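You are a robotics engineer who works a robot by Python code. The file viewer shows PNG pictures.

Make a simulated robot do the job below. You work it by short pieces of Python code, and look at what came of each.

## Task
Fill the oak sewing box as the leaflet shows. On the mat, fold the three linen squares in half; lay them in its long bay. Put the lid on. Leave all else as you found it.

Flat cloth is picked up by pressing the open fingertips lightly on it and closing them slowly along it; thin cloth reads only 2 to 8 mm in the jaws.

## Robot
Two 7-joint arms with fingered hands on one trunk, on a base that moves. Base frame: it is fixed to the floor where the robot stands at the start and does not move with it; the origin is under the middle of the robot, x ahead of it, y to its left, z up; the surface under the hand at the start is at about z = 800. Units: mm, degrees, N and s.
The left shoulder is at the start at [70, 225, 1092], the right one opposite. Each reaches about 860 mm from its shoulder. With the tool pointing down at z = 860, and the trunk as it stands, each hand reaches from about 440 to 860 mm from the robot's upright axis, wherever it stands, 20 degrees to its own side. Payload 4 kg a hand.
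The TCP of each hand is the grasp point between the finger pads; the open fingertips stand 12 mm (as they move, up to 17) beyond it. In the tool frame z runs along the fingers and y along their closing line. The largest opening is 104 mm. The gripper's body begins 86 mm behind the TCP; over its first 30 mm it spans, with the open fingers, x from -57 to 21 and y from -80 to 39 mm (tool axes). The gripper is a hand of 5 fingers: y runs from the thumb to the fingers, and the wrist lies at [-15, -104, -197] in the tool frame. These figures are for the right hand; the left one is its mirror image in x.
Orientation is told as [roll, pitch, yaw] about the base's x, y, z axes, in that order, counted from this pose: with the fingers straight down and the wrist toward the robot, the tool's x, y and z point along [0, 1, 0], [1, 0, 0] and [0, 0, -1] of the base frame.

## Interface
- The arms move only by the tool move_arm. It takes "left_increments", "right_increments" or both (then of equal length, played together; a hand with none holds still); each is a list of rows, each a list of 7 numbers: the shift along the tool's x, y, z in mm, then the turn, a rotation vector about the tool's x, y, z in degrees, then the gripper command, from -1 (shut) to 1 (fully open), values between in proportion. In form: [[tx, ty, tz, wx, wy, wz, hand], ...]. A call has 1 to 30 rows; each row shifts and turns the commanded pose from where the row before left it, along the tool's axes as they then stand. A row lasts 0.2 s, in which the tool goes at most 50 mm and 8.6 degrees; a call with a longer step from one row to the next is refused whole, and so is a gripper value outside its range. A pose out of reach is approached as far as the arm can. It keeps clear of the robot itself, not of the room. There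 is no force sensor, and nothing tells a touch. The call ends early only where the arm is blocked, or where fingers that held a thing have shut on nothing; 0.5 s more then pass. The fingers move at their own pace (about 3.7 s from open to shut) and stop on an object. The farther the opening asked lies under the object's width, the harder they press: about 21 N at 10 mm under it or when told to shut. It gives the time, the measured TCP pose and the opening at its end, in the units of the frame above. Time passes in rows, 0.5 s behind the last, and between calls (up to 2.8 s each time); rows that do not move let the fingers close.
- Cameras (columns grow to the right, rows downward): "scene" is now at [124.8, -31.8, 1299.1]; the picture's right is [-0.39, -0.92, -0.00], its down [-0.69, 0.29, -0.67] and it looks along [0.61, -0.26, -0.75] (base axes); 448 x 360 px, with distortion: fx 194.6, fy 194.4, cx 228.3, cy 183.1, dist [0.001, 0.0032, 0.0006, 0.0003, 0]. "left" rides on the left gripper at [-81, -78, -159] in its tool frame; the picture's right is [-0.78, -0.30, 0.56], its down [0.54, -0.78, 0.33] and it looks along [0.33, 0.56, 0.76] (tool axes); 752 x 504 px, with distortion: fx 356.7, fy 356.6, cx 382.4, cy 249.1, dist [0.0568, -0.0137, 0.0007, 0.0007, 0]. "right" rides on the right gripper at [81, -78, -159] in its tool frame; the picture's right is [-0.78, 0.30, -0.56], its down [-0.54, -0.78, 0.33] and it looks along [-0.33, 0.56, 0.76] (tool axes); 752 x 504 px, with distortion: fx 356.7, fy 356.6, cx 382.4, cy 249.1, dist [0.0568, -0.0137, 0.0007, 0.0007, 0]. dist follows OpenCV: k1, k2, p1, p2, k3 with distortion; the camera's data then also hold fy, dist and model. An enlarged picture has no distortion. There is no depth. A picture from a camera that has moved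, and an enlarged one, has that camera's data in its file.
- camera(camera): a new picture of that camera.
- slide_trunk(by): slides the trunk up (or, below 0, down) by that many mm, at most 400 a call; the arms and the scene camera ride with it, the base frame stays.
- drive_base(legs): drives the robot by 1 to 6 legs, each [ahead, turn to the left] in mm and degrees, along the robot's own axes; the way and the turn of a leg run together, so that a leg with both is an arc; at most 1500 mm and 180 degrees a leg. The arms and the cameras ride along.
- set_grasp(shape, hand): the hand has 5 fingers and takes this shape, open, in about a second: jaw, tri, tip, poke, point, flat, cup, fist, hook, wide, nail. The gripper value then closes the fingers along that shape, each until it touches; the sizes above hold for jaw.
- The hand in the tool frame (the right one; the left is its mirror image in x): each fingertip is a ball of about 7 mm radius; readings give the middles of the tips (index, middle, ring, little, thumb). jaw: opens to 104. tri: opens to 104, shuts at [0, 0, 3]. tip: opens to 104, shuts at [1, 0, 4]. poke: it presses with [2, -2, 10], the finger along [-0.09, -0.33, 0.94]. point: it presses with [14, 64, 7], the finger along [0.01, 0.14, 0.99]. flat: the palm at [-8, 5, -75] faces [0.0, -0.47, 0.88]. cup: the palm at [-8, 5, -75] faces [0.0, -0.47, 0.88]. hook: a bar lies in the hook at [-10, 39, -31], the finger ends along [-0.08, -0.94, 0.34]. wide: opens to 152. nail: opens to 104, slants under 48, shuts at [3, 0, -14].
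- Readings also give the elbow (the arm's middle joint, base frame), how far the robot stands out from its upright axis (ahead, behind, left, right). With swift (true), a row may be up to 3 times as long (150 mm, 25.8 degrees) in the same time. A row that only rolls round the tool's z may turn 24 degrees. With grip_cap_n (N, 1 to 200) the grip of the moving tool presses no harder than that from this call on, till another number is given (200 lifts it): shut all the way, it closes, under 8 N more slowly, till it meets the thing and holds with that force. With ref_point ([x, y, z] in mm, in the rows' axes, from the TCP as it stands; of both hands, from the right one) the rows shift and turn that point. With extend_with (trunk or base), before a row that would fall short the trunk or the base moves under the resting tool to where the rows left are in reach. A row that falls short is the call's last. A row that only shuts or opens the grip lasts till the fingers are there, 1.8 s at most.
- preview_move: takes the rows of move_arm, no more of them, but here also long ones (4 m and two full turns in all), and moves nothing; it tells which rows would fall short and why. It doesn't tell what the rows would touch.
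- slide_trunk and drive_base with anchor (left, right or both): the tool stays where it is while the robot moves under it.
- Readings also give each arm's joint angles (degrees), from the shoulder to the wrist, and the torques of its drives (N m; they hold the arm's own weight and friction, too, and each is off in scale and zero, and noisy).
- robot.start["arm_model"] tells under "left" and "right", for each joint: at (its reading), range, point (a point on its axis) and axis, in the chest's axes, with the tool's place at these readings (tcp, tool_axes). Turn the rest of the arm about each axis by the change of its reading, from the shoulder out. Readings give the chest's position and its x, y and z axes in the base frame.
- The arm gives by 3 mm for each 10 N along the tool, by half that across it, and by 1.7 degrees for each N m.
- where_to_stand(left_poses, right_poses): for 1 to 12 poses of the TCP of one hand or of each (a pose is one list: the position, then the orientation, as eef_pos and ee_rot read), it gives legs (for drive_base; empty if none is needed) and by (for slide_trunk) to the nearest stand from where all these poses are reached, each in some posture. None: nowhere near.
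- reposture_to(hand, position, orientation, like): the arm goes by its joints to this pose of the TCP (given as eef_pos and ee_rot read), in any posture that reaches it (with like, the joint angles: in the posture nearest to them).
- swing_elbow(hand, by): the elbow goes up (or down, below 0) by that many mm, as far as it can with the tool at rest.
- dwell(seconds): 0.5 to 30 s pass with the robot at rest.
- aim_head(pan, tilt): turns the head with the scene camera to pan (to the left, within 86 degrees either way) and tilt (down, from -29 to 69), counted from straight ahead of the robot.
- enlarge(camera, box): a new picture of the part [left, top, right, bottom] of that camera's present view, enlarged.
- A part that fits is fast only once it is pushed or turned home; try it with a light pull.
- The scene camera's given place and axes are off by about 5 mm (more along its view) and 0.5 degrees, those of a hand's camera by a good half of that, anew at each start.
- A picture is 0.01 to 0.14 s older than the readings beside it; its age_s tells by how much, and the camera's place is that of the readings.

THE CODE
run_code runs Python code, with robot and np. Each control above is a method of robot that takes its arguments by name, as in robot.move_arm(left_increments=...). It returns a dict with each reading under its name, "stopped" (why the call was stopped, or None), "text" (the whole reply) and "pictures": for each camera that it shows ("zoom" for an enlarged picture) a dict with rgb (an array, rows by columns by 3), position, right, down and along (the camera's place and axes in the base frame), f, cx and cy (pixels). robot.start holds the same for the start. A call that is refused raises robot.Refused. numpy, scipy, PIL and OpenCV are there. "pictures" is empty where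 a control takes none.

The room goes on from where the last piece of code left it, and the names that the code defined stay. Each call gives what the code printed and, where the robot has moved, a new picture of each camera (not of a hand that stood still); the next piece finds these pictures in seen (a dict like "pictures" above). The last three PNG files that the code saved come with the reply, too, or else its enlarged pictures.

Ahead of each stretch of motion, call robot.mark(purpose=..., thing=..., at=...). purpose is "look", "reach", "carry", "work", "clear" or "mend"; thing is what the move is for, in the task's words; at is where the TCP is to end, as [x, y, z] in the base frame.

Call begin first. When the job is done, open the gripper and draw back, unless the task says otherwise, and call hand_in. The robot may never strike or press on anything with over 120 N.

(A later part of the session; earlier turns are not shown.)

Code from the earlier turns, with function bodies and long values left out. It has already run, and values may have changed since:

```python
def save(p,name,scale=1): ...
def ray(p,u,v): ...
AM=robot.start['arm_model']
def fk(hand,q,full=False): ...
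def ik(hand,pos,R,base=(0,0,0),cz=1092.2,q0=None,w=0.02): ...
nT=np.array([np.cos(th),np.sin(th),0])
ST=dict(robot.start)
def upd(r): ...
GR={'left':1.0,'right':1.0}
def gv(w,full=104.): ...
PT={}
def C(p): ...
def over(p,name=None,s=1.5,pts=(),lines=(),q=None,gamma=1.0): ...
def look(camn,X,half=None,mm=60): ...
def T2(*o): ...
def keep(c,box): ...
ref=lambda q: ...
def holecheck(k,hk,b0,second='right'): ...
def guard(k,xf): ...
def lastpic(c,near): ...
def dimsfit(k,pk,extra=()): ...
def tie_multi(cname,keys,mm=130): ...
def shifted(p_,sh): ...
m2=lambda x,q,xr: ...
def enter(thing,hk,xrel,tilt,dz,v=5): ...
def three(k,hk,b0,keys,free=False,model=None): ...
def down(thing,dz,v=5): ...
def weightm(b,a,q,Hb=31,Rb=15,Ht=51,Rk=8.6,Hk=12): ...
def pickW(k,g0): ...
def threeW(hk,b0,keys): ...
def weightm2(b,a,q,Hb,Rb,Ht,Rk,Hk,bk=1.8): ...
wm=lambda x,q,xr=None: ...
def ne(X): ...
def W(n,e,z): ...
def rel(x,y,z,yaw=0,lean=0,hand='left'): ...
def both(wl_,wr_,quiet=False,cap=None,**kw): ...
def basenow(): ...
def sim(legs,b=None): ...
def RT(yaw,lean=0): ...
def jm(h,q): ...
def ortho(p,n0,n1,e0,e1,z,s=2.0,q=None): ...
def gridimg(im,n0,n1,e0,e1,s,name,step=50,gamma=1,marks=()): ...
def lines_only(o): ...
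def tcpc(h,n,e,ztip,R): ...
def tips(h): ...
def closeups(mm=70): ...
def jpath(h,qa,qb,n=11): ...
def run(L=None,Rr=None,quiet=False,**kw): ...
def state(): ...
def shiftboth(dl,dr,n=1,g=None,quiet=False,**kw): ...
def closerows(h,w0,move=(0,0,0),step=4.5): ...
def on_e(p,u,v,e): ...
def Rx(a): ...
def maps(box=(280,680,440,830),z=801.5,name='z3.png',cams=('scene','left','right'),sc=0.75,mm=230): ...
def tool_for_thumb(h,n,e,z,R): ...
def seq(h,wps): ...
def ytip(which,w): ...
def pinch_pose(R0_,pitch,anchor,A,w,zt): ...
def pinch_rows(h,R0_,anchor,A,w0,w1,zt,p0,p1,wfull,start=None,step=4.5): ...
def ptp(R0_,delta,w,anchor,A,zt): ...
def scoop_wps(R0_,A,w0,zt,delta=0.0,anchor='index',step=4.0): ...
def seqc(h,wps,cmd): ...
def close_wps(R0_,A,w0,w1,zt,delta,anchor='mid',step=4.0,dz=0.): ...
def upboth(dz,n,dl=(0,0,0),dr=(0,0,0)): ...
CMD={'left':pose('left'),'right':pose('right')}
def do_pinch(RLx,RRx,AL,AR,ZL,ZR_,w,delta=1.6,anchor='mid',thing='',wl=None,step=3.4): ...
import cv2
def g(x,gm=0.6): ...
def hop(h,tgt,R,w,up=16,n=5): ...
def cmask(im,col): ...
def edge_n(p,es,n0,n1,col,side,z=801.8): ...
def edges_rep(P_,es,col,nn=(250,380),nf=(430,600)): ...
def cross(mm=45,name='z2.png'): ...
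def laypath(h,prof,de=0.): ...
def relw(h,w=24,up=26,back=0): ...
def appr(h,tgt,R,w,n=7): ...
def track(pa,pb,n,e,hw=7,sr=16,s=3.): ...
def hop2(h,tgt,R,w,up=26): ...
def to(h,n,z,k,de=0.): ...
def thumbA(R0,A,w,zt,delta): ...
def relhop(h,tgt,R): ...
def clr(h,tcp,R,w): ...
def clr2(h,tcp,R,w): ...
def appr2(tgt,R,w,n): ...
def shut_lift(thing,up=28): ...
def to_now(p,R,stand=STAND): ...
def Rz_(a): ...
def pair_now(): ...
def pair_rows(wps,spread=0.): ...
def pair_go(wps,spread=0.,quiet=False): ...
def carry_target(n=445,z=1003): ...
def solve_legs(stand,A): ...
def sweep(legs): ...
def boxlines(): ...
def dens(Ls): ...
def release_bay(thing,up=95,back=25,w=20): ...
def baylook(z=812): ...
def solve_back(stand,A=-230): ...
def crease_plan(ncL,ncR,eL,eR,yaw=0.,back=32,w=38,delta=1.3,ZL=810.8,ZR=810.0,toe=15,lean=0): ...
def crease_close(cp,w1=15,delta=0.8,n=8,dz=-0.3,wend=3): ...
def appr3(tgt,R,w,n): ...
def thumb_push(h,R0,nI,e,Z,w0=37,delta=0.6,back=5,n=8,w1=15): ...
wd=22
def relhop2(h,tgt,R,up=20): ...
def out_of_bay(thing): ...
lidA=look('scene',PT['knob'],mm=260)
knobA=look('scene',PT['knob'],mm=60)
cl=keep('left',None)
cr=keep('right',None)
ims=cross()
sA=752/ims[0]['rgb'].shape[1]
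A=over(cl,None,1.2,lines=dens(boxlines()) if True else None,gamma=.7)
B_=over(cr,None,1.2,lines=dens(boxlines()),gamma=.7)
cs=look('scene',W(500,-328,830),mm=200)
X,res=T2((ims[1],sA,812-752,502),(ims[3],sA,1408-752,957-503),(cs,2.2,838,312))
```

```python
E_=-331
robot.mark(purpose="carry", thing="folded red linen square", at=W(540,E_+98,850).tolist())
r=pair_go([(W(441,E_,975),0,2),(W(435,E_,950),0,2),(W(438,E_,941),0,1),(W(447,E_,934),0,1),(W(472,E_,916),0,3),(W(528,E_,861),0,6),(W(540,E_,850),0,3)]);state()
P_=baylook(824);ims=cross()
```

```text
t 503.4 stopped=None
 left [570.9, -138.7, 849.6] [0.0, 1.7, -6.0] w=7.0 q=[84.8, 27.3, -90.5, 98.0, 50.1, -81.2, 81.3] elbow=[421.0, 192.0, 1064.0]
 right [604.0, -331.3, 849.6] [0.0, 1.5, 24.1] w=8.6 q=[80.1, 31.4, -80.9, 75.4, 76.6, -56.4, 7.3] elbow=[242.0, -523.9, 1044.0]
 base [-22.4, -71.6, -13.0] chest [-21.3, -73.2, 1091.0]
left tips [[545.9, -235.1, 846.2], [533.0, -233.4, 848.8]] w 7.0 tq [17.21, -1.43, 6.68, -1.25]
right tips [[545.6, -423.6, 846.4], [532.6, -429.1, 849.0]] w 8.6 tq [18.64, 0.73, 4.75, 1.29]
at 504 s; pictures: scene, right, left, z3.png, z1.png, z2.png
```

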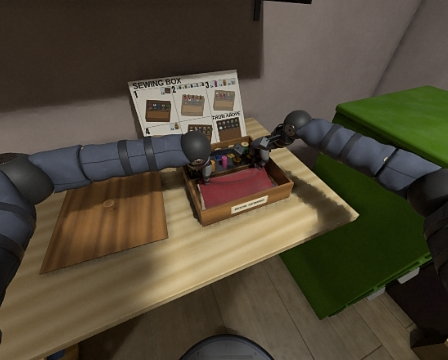

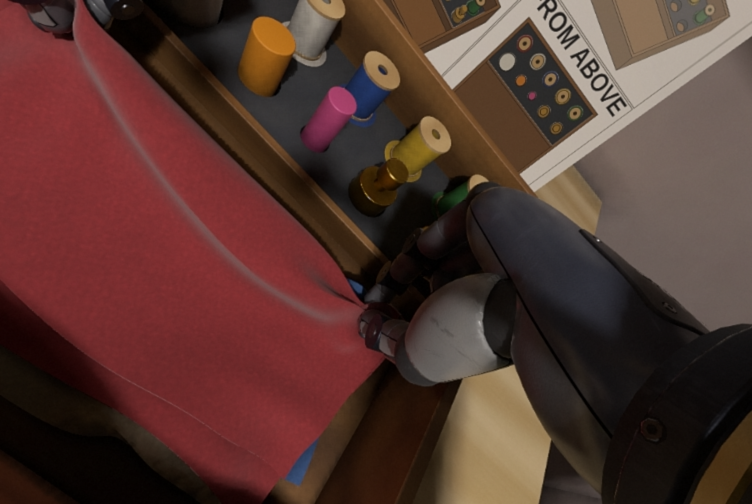

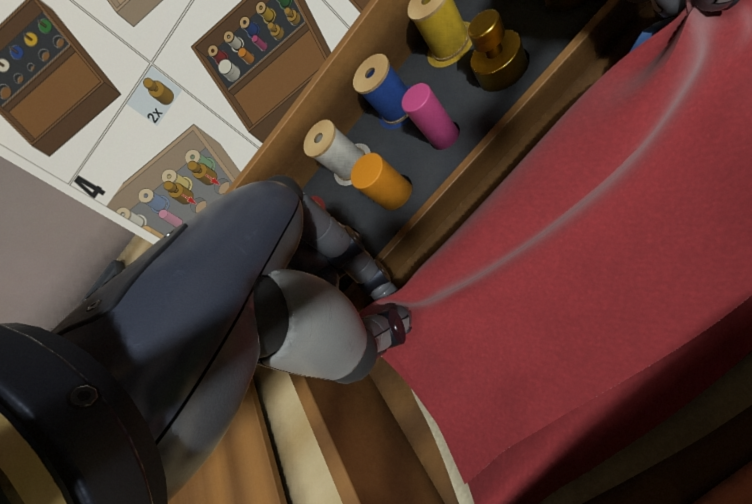

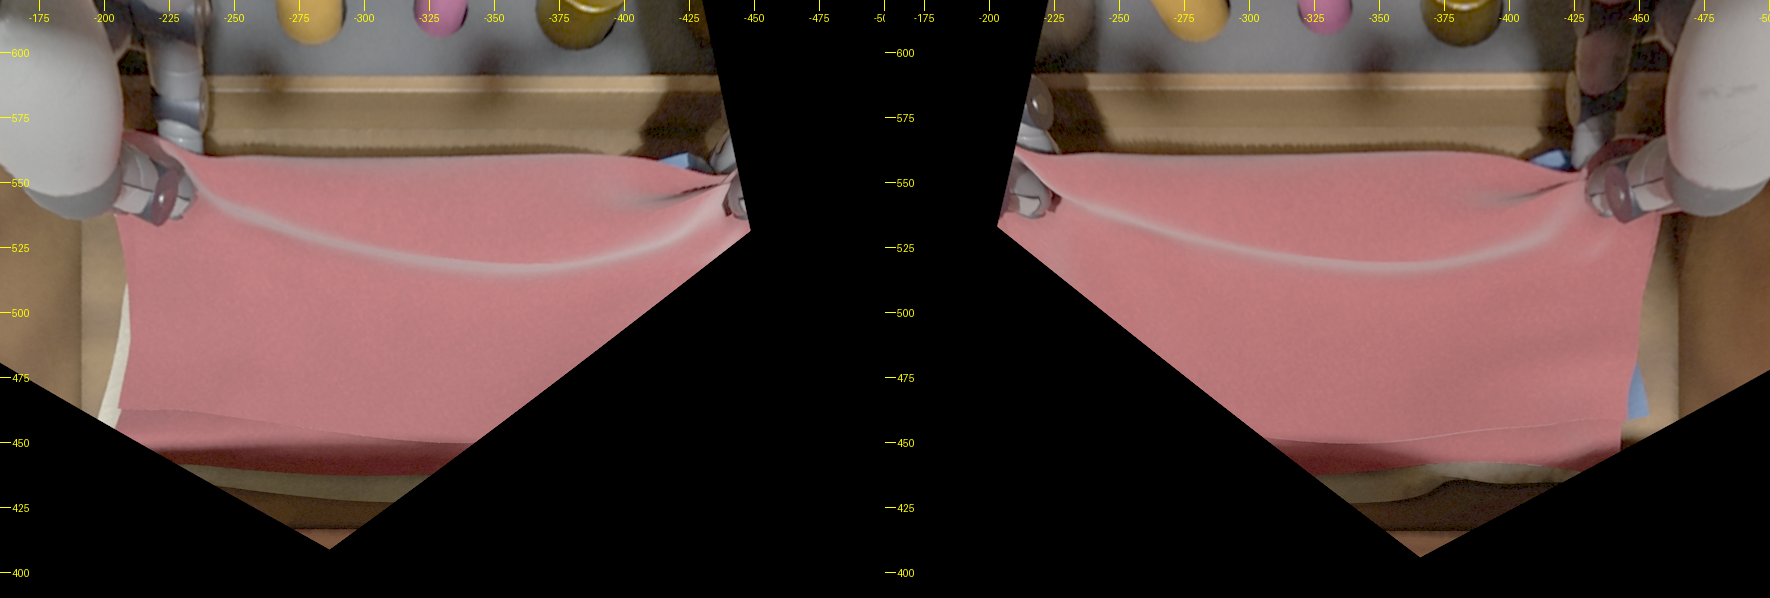

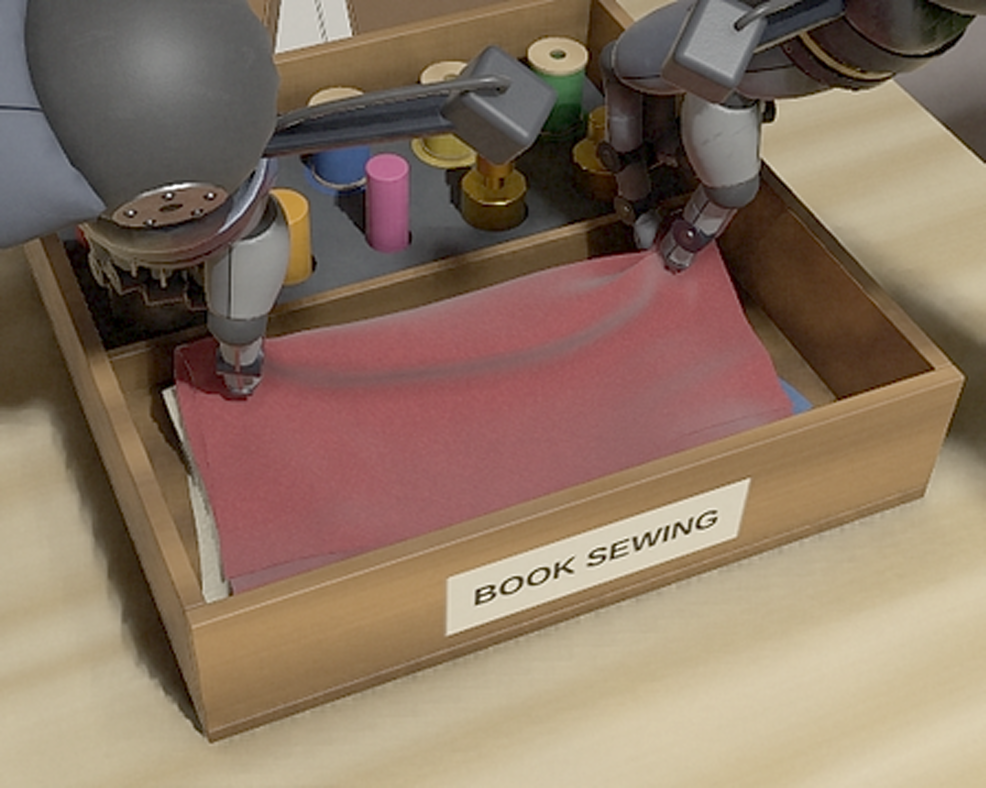

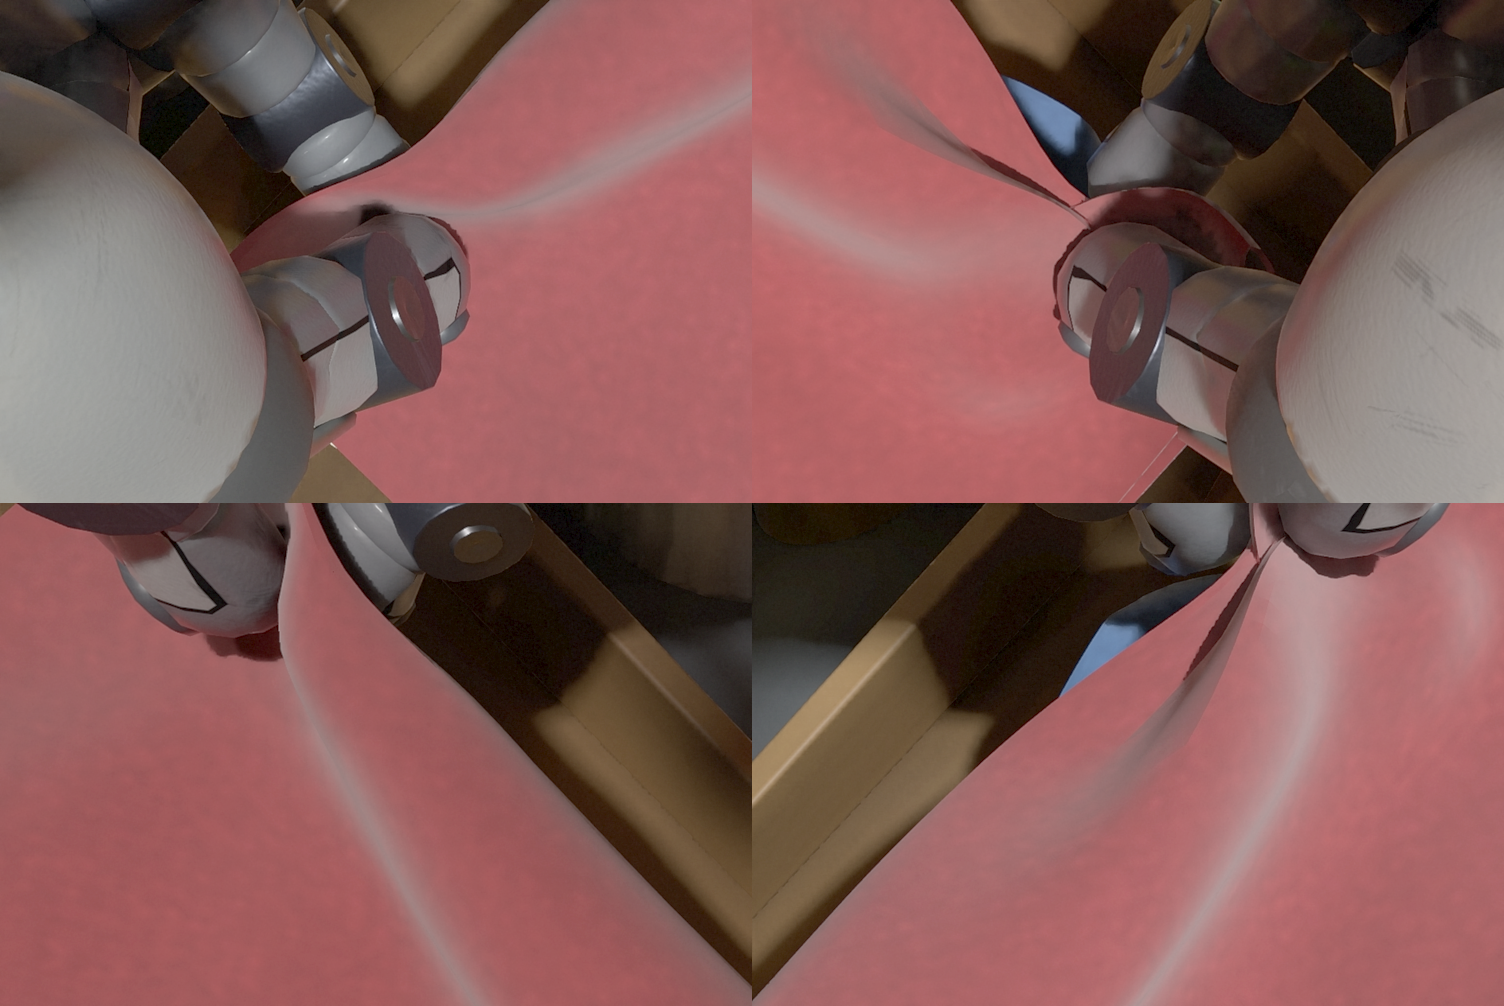

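```python
print(wd)
RLe=RT(-17,-7);RRe=RT(15,7)
tL=ptp(RLe,5,22,'index',(503,-252),829);tR=ptp(RRe,5,22,'index',(503,-404),829)
print(ne(tL[0]),ne(tR[0]),clr2('left',*tL,22),clr2('right',*tR,22))
tL2=(tL[0]-16*nT,tL[1]);tR2=(tR[0]-16*nT,tR[1]);print(clr2('left',*tL2,22),clr2('right',*tR2,22))
robot.mark(purpose="clear", thing="folded red linen square", at=(tL[0]+[0,0,40]).tolist())
def relh(h,tgt,R):
    p,R0=CMD[h];return [(p,R0,1,gv(21)),(p+[0,0,3],R0,2),(p+[0,0,22]-5*nT,R0,2),(tgt+[0,0,42],R,3,gv(22))]
r=run(seqc('left',relh('left',*tL),CMD['left']),seqc('right',relh('right',*tR),CMD['right']));state()
P_=baylook(824)
```

```text
22
[ 486.6 -246.2  829. ] [ 486.4 -409.2  829. ] ((61.1, 'J', 16), [('leftw', 10, 17)]) ((70.8, 'W1', 16), [('rightw', 10, 17)])
((77.0, 'J', 16), [('leftw', 10, 17), ('near', 24, 10)]) ((86.2, 'W1', 16), [('rightw', 10, 17), ('near', 24, 10)])
t 506.2 stopped=None
 left [520.2, -161.3, 871.3] [-7.0, 7.8, -8.1] w=19.7 q=[85.0, 28.2, -86.2, 103.8, 58.0, -81.9, 84.5] elbow=[421.0, 198.0, 1066.0]
 right [548.1, -321.8, 870.6] [6.9, 7.8, 25.6] w=19.7 q=[82.2, 35.7, -80.1, 83.0, 84.8, -64.7, 10.2] elbow=[226.0, -543.0, 1056.0]
 base [-22.3, -71.6, -13.0] chest [-21.2, -73.2, 1090.1]
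left tips [[502.2, -251.6, 864.9], [466.9, -240.8, 871.4]] w 19.7 tq [16.07, -0.46, 7.31, -1.57]
right tips [[502.8, -404.7, 864.8], [467.9, -414.8, 869.8]] w 19.7 tq [17.1, 0.61, 4.92, 0.8]
at 506 s; pictures: scene, right, left, z3.png, z1.png
```

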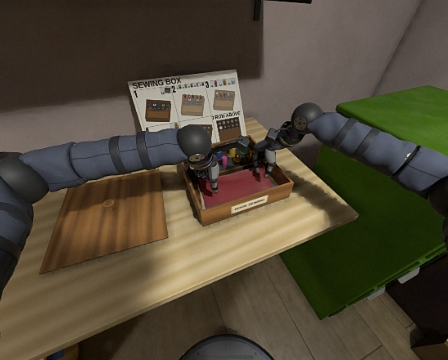

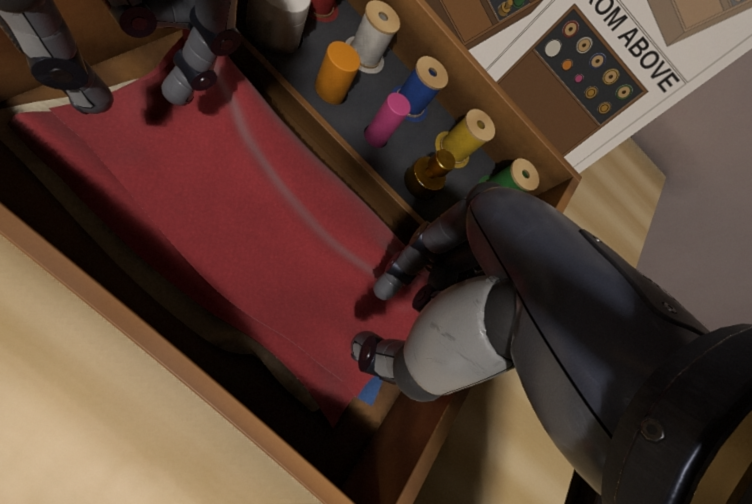

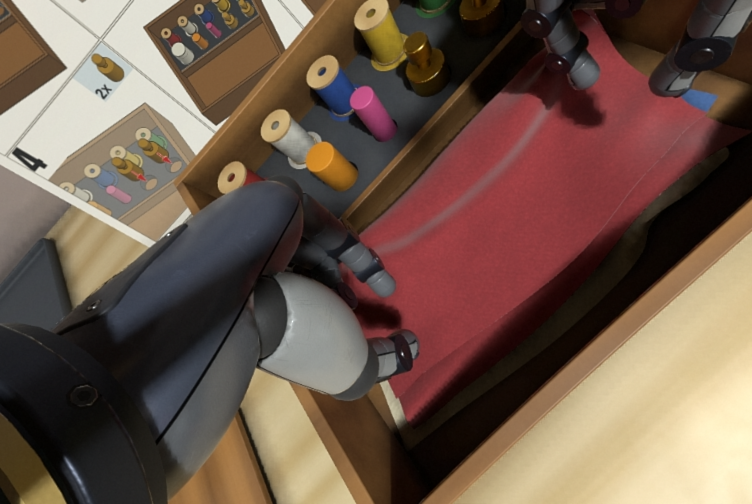

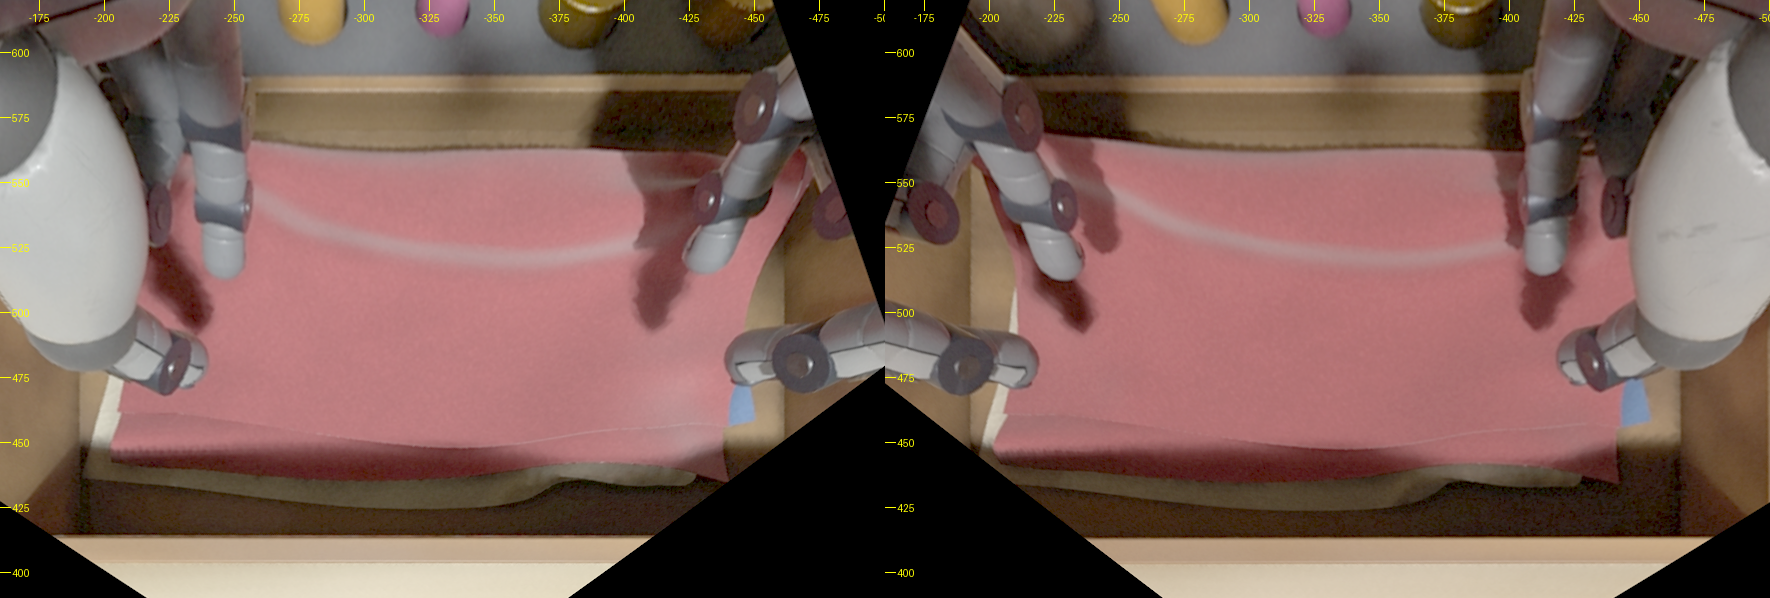

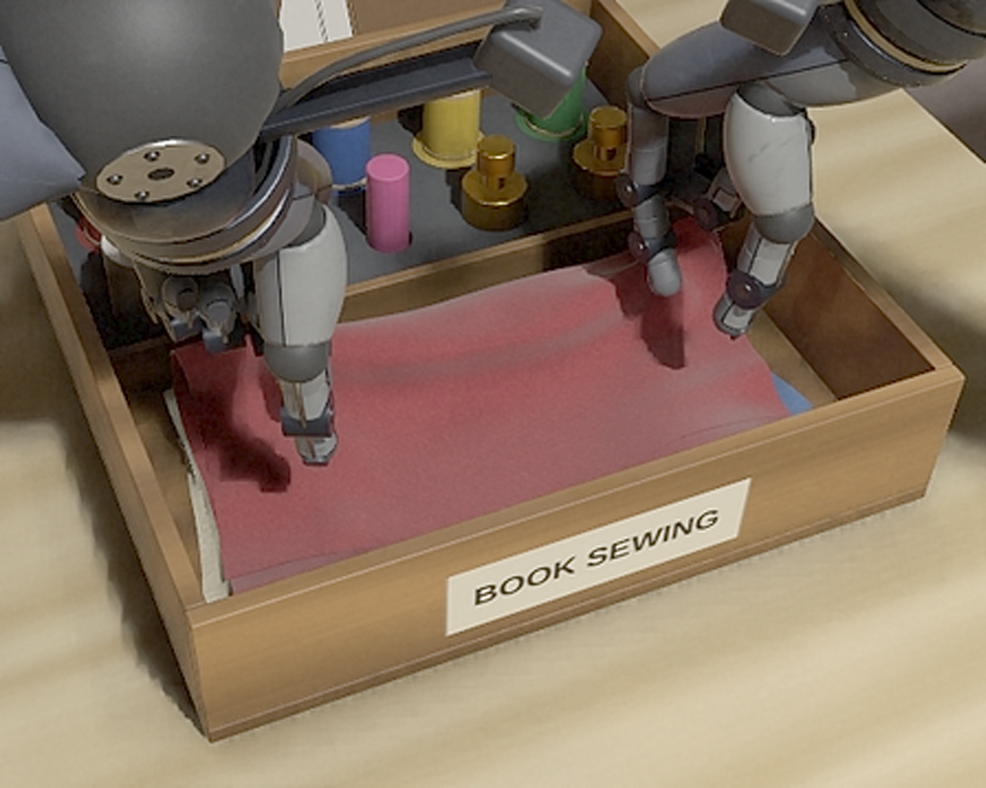

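```python
tL=ptp(RLe,5,22,'index',(505,-254),828);tR=ptp(RRe,5,22,'index',(505,-402),828)
robot.mark(purpose="work", thing="folded red linen square", at=(tL[0]-15*nT).tolist())
def ease(t,d): return [(t[0]+[0,0,10],t[1],2),(t[0],t[1],3),(t[0]-d*nT,t[1],5)]
r=run(seqc('left',ease(tL,15),CMD['left']),seqc('right',ease(tR,16),CMD['right']));state()
P_=baylook(824)
```

```text
t 508.6 stopped=None
 left [508.8, -164.5, 828.2] [-7.0, 7.8, -8.0] w=20.8 q=[81.3, 27.7, -89.3, 104.7, 53.1, -79.4, 87.9] elbow=[419.0, 195.0, 1045.0]
 right [534.6, -321.4, 828.0] [6.9, 7.8, 25.6] w=19.7 q=[77.6, 37.5, -81.0, 85.9, 81.4, -60.9, 11.4] elbow=[214.9, -549.0, 1034.0]
 base [-22.3, -71.6, -13.0] chest [-21.4, -73.2, 1089.9]
left tips [[490.4, -252.8, 821.8], [455.1, -242.0, 828.3]] w 20.8 tq [16.57, -1.48, 7.03, -1.19]
right tips [[489.6, -402.0, 822.2], [454.7, -412.1, 827.2]] w 19.7 tq [16.63, 0.61, 4.76, 0.96]
at 509 s; pictures: scene, right, left, z3.png, z1.png
```

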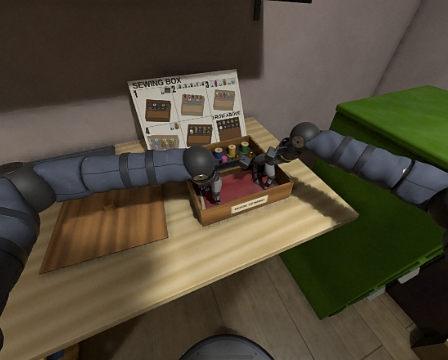

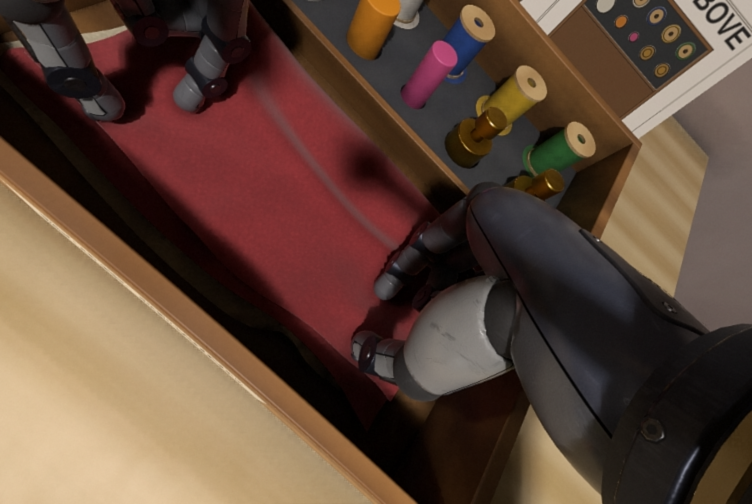

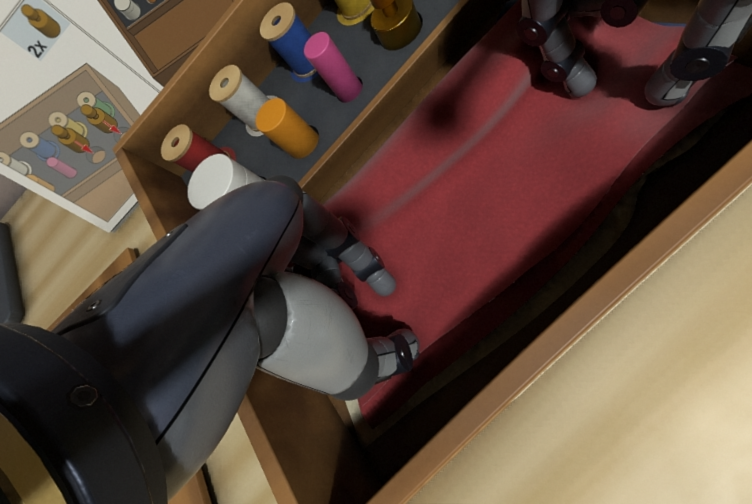

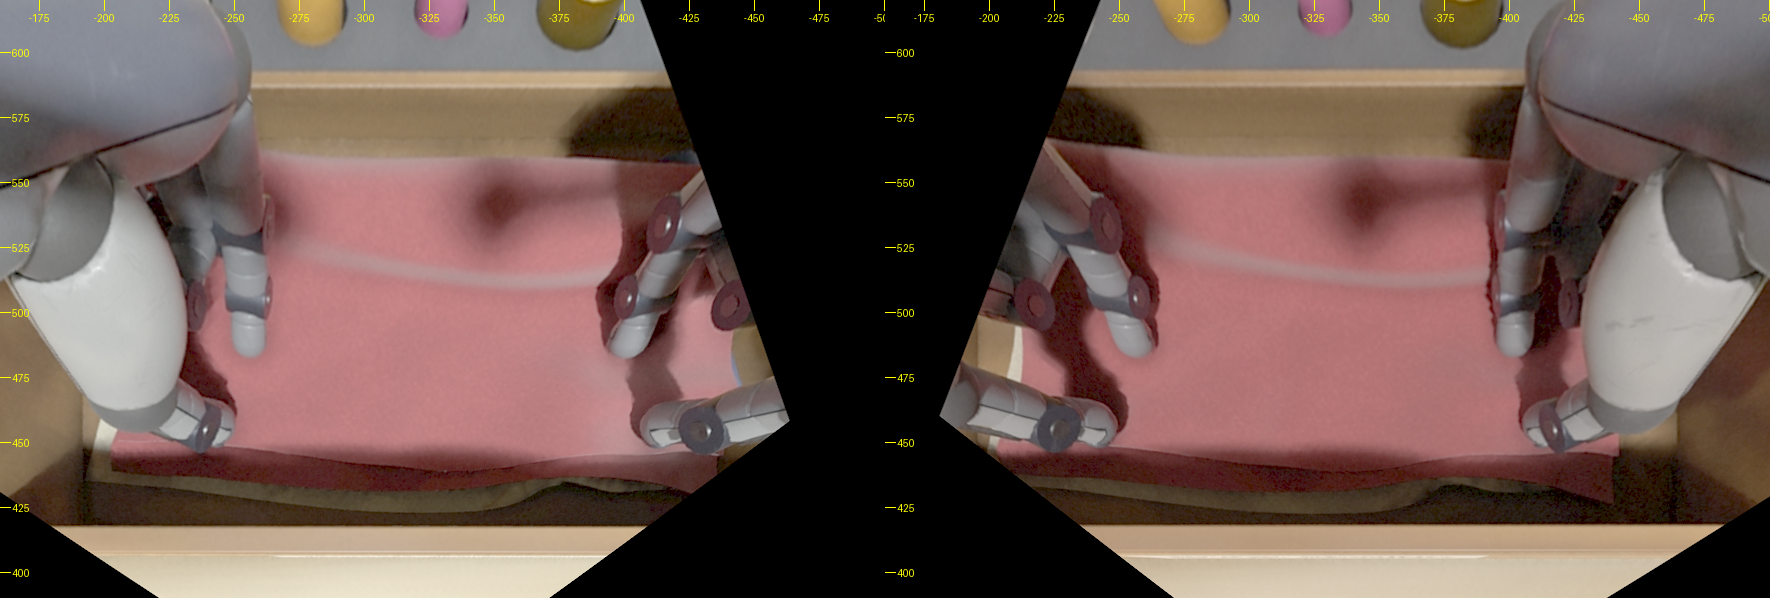

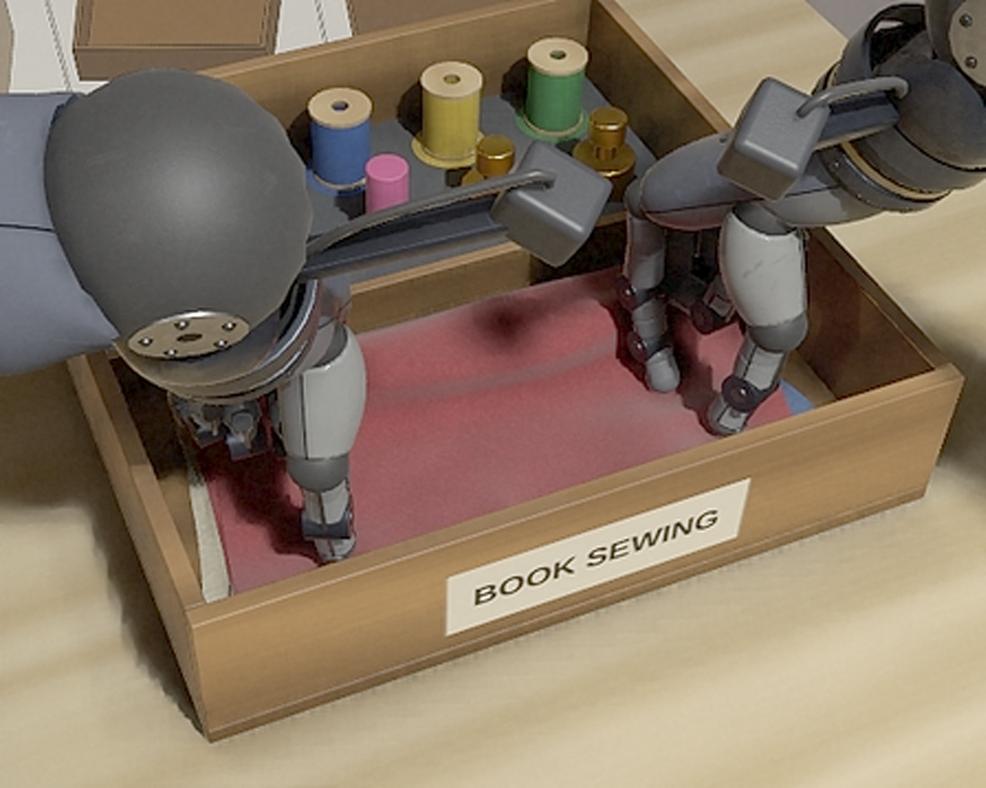

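```python
print({k:ne(v).round(1) for k,v in PT.items() if 'lid' in k or 'knob' in k})
print([j['range'] for j in robot.start['arm_model']['left']['joints']] if 'joints' in robot.start['arm_model']['left'] else robot.start['arm_model']['left'].keys())
save(np.hstack([cv2.resize(g(x,.7),None,fx=2,fy=2,interpolation=cv2.INTER_CUBIC) for x in(lidA,knobA)]),'z1.png',1.0)
```

```text
{'knob': array([569.2,  66.3, 840. ]), 'lidfl': array([729.1, 207. , 811.9]), 'lidfr': array([709.1, -95.9, 811.8]), 'lidnl': array([426.3, 227.5, 811.9]), 'lidnr': array([405.3, -75.2, 811.8])}
dict_keys(['at', 'range', 'point', 'axis', 'slides', 'tcp', 'tool_axes'])
at 509 s; pictures: z1.png
```

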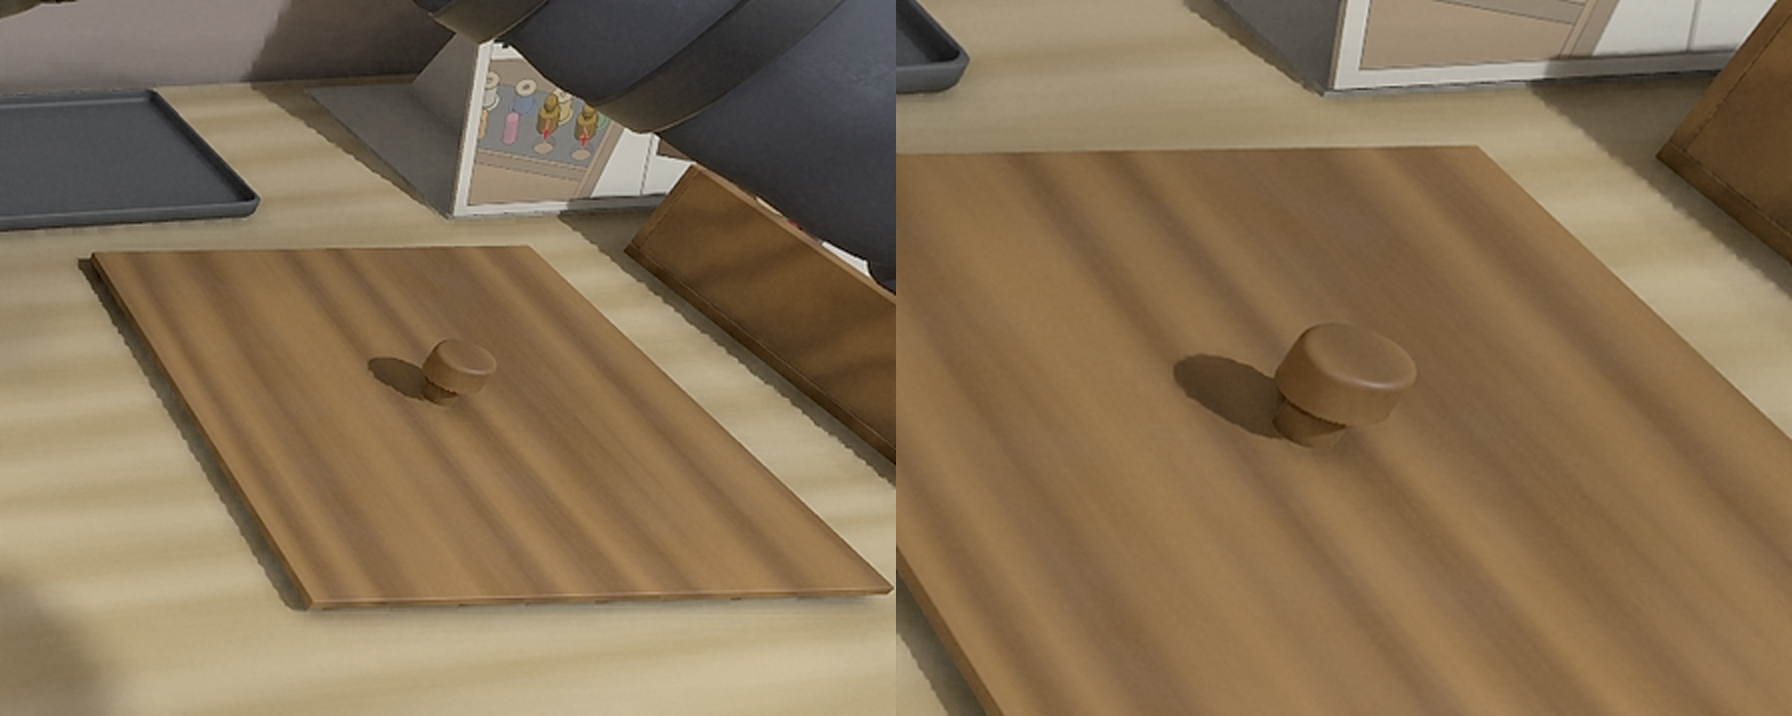

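```python
print(AM['left']['range']);print([k for k in ST if 'left' in k])
qk=[k for k in ST if 'left' in k and ('joint' in k or 'angle' in k)];print(qk)
q0=np.array(ST[qk[0]]) if qk else None
for yw in(-15,-25,-35,-45,-55):
    q=q0;print('yaw',yw)
    for (n_,e_,z_,dy) in((569,66,900,0),(569,66,833,0),(560,66,925,0),(555,-130,925,2),(558,-328,925,3.9),(558,-328,893,3.9)):
        q,err=ik('left',W(n_,e_,z_),RT(yw+dy,0),base=basenow(),cz=1090,q0=q);print('  ',(n_,e_,z_),q.round(),round(err,1))
```

```text
[[-66.0, 170.0], [-23.0, 147.0], [-147.0, 147.0], [2.0, 144.0], [-164.0, 164.0], [-115.0, 115.0], [-172.0, 172.0]]
['left_eef_pos', 'left_ee_rot', 'left_grip_width', 'left_shape', 'left_fingertips', 'left_joint angles', 'left_joint torques', 'left_elbow', 'trunk travel left (down, up)', "left joints allow a turn about the tool's z of", 'stopped in row 11 (left hand)', 'stopped in row 5 (left hand)']
['left_joint angles', 'left_joint torques', "left joints allow a turn about the tool's z of"]
yaw -15
   (569, 66, 900) [ 86.  79. -85. 120.  61. -68.  54.] 0.0
   (569, 66, 833) [ 79.  79. -90. 119.  52. -60.  59.] 0.0
   (560, 66, 925) [ 89.  80. -82. 122.  64. -72.  53.] 0.0
   (555, -130, 925) [ 91.  45. -85. 111.  57. -86.  76.] 0.0
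   (558, -328, 925) [ 92.   9. -87.  76.  54. -86.  78.] 0.0
   (558, -328, 893) [ 89.   9. -88.  76.  52. -84.  80.] 0.0
yaw -25
   (569, 66, 900) [ 86.  81. -84. 118.  67. -62.  40.] 0.0
   (569, 66, 833) [ 79.  80. -89. 117.  58. -53.  45.] 0.0
   (560, 66, 925) [ 88.  82. -82. 120.  70. -66.  40.] 0.0
   (555, -130, 925) [ 90.  47. -84. 111.  59. -79.  65.] 0.0
   (558, -328, 925) [ 91.  12. -86.  78.  56. -80.  69.] 0.0
   (558, -328, 893) [ 89.  12. -88.  78.  54. -78.  71.] 0.0
yaw -35
   (569, 66, 900) [ 85.  82. -83. 116.  75. -58.  26.] 0.0
   (569, 66, 833) [ 78.  81. -88. 115.  67. -48.  29.] 0.0
   (560, 66, 925) [ 87.  83. -81. 117.  77. -62.  26.] 0.0
   (555, -130, 925) [ 89.  50. -83. 110.  63. -73.  54.] 0.0
   (558, -328, 925) [ 91.  15. -86.  79.  59. -74.  59.] 0.0
   (558, -328, 893) [ 88.  15. -87.  80.  56. -72.  61.] 0.0
yaw -45
   (569, 66, 900) [ 84.  82. -82. 112.  84. -56.  10.] 0.0
   (569, 66, 833) [ 77.  81. -87. 111.  78. -45.  11.] 0.0
   (560, 66, 925) [ 86.  83. -80. 114.  86. -59.  10.] 0.0
   (555, -130, 925) [ 88.  51. -82. 109.  68. -67.  41.] 0.0
   (558, -328, 925) [ 90.  17. -85.  79.  63. -69.  48.] 0.0
   (558, -328, 893) [ 88.  17. -86.  80.  60. -67.  49.] 0.0
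yaw -55
   (569, 66, 900) [ 81.  81. -79. 109.  93. -56.  -6.] 0.0
   (569, 66, 833) [ 75.  81. -84. 108.  89. -46.  -7.] 0.0
   (560, 66, 925) [ 84.  82. -77. 110.  94. -59.  -5.] 0.0
   (555, -130, 925) [ 87.  52. -80. 107.  75. -64.  27.] 0.0
   (558, -328, 925) [ 90.  18. -84.  78.  68. -65.  35.] 0.0
   (558, -328, 893) [ 87.  18. -85.  79.  65. -62.  36.] 0.0
at 509 s; pictures: none, as the robot has not moved
```

```python
qr=np.array(ST['right_joint angles']);bx,by,bh=basenow()
def elb(h,q):
    T,Ts=fk(h,q,True);return ne(Rz_(bh)@Ts[3]+[bx,by,1090])
print(elb('right',qr),ne(ST['right_elbow']))
for tgt,yw in(((450,-428,1003),15),((310,-450,990),15),((330,-430,1000),15),((320,-440,960),0),((330,-440,1000),0),((300,-420,1000),0)):
    q=qr;p0=CMD['right'][0]
    for k in np.linspace(.2,1,5): q,err=ik('right',p0+(W(*tgt)-p0)*k,RT(yw,0),base=basenow(),cz=1090,q0=q)
    print(tgt,yw,q.round(),round(err,1),elb('right',q).round())
print(ST['left_fingertips'],ST['left_shape'])
sc=keep('scene',None)
save(over(sc,None,2.5,pts=[W(n_,-690,1012) for n_ in(100,200,300,400,500,600)],gamma=.7),'z1.png',1.0)
```

```text
[ 119.3 -577.5 1034.5] [ 119.3 -577.4 1034. ]
(450, -428, 1003) 15 [ 92.  45. -73.  97.  84. -72.  15.] 0.0 [  88. -600. 1104.]
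(310, -450, 990) 15 [ 89.  69. -70. 123.  90. -71.  18.] 0.0 [ -48. -633. 1095.]
(330, -430, 1000) 15 [ 91.  63. -70. 121.  88. -73.  21.] 0.0 [ -15. -631. 1100.]
(320, -440, 960) 0 [ 85.  66. -70. 128.  74. -74.  40.] 0.0 [ -29. -632. 1084.]
(330, -440, 1000) 0 [ 90.  63. -68. 124.  79. -79.  39.] 0.0 [ -11. -630. 1097.]
(300, -420, 1000) 0 [ 90.  65. -67. 131.  80. -81.  44.] 0.0 [ -24. -632. 1099.]
[[0.8, 18.0, 3.9], [9.0, -4.5, -46.8], [24.6, -7.3, -55.7], [36.4, -8.3, -62.2], [0.2, -19.4, 2.6]] tip
at 509 s; pictures: z1.png
```

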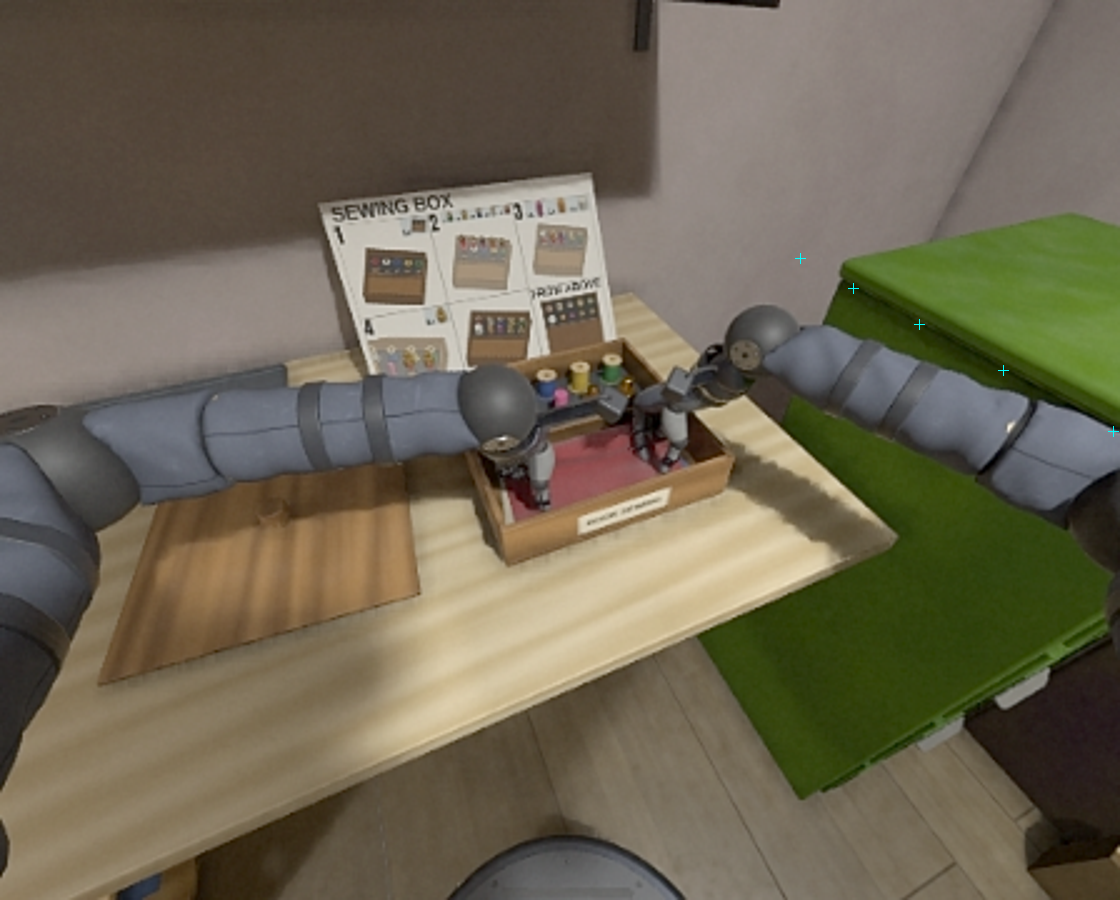

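```python
YL=-30
robot.mark(purpose="reach", thing="lid", at=W(569,66,905).tolist())
pL,RL0=CMD['left'];pR,RR0=CMD['right'];cL=ne(pL);cR=ne(pR)
Lw=[(pL+[0,0,16],RL0,2),(W(cL[0]+3,cL[1],905),RL0,2),(W(505,-150,950),RT(-22,-3),3,gv(45)),(W(560,25,938),RT(YL+1,0),4,gv(70)),(W(569,66,905),RT(YL,0),3,gv(80))]
Rw=[(pR+[0,0,16],RR0,2),(W(cR[0],cR[1],905),RR0,2),(W(430,-420,975),RT(15,3),3,gv(35)),(W(345,-438,1000),RT(15,0),4,gv(50)),(W(322,-442,1000),RT(15,0),3)]
r=run(seqc('left',Lw,CMD['left']),seqc('right',Rw,CMD['right']));state()
r=robot.set_grasp(shape='tri',hand='left');upd(r);GR['left']=1.;print(r['stopped'],ST['left_fingertips'],ST['left_grip_width'],ST['left_eef_pos'])
sb=look('scene',W(540,-328,840),mm=220);rb=keep('right',None)
save(cv2.resize(g(sb,.6),None,fx=2.4,fy=2.4,interpolation=cv2.INTER_CUBIC),'z1.png',1.0)
```

```text
t 512.2 stopped=None
 left [550.2, 161.2, 904.6] [0.1, -0.1, -20.3] w=79.4 q=[85.4, 81.7, -82.7, 117.2, 71.4, -60.5, 32.9] elbow=[237.0, 430.0, 1087.0]
 right [392.5, -381.0, 1000.2] [0.2, -0.1, 24.6] w=48.6 q=[92.1, 66.0, -71.2, 120.9, 89.9, -72.0, 19.3] elbow=[77.0, -628.0, 1101.0]
 base [-22.4, -71.6, -13.0] chest [-21.0, -73.1, 1089.3]
left tips [[610.3, 42.7, 900.6], [527.6, 89.1, 901.0]] w 79.4 tq [9.17, -0.34, 7.35, -2.08]
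right tips [[353.3, -432.8, 996.7], [290.5, -450.8, 997.1]] w 48.6 tq [10.77, 0.1, 4.25, -0.87]
None [[-8.6, 57.8, 3.3], [8.3, 54.5, 4.8], [24.6, -7.3, -55.7], [36.4, -8.3, -62.2], [-0.3, -60.3, 2.2]] 96.1 [550.1, 161.1, 904.9]
at 513 s; pictures: scene, right, left, z1.png
```

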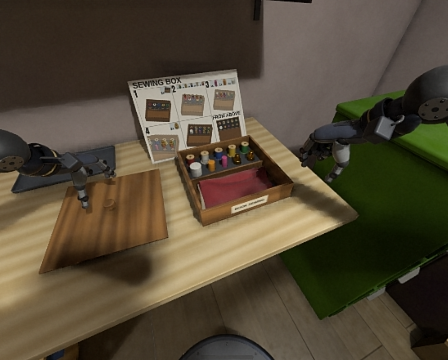

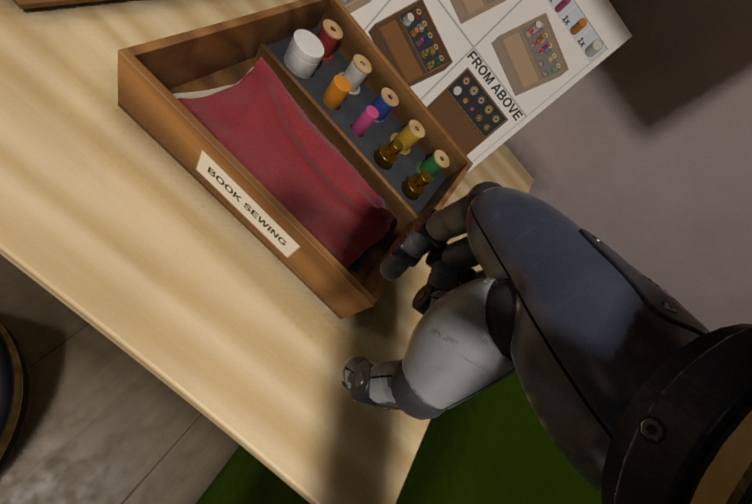

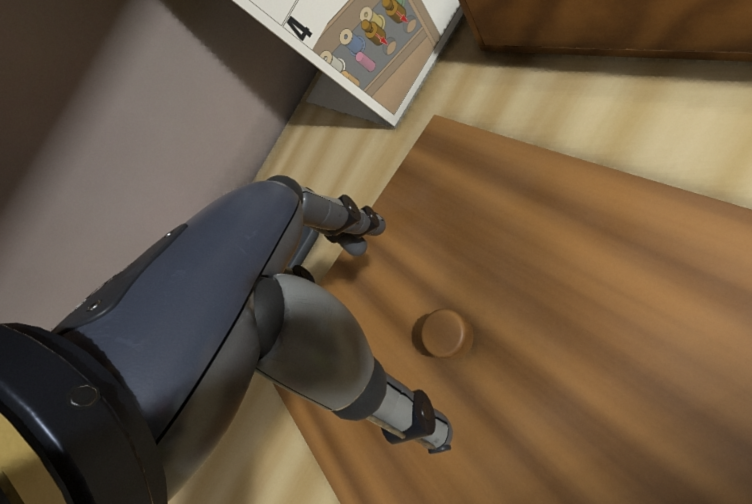

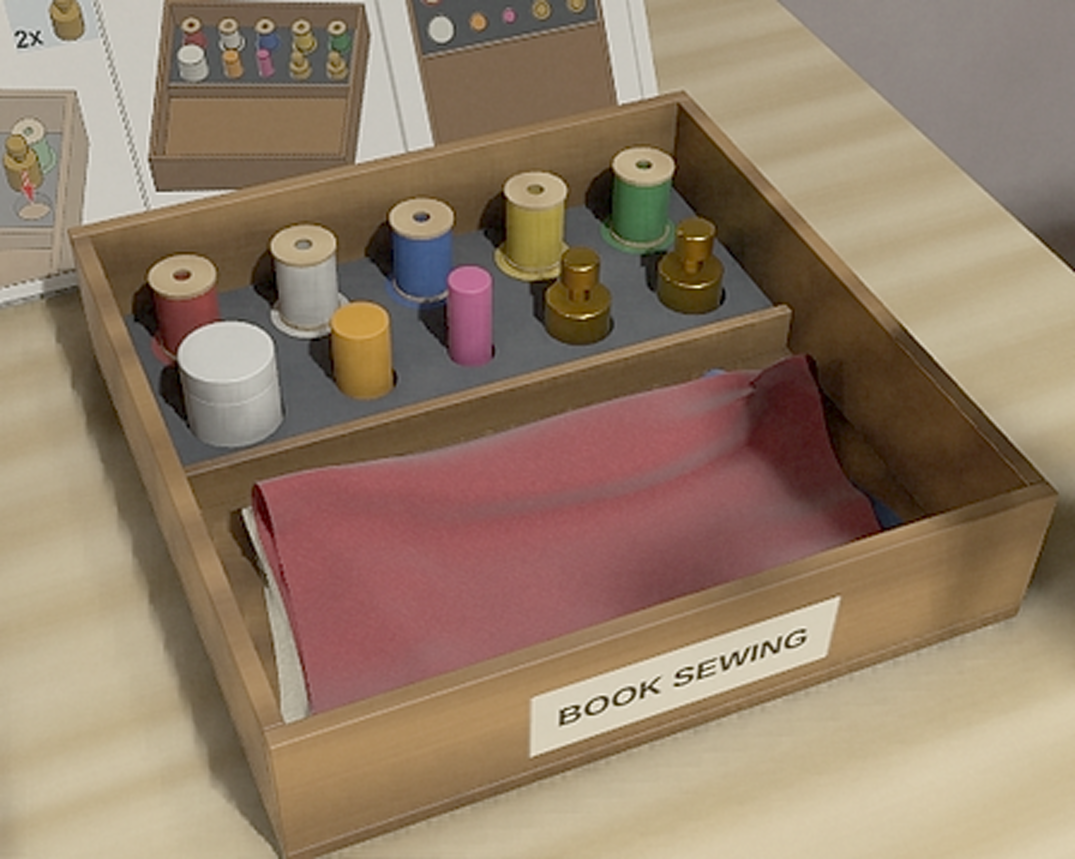

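```python
a1=look('scene',W(535,-440,850),mm=50);a2=look('right',W(535,-440,850),mm=50);a3=look('scene',W(545,-205,840),mm=50);a4=look('right',W(545,-205,840),mm=50)
def big(x,gm=.5): return cv2.resize(g(x,gm),(752,int(752*x['rgb'].shape[0]/x['rgb'].shape[1])),interpolation=cv2.INTER_CUBIC)
def pad(a,H): return np.vstack([a,np.zeros((H-a.shape[0],a.shape[1],3),np.uint8)])
save(np.vstack([np.hstack([pad(big(a1),604),pad(big(a2),604)]),np.hstack([pad(big(a3),604),pad(big(a4),604)])]),'z2.png',1.0)
k1=look('left',PT['knob']-[0,0,10],mm=35);k2=look('scene',PT['knob']-[0,0,10],mm=35)
save(np.hstack([pad(big(k1,.7),604),pad(big(k2,.7),604)]),'z3.png',1.0)
```

```text
at 513 s; pictures: z2.png, z3.png
```

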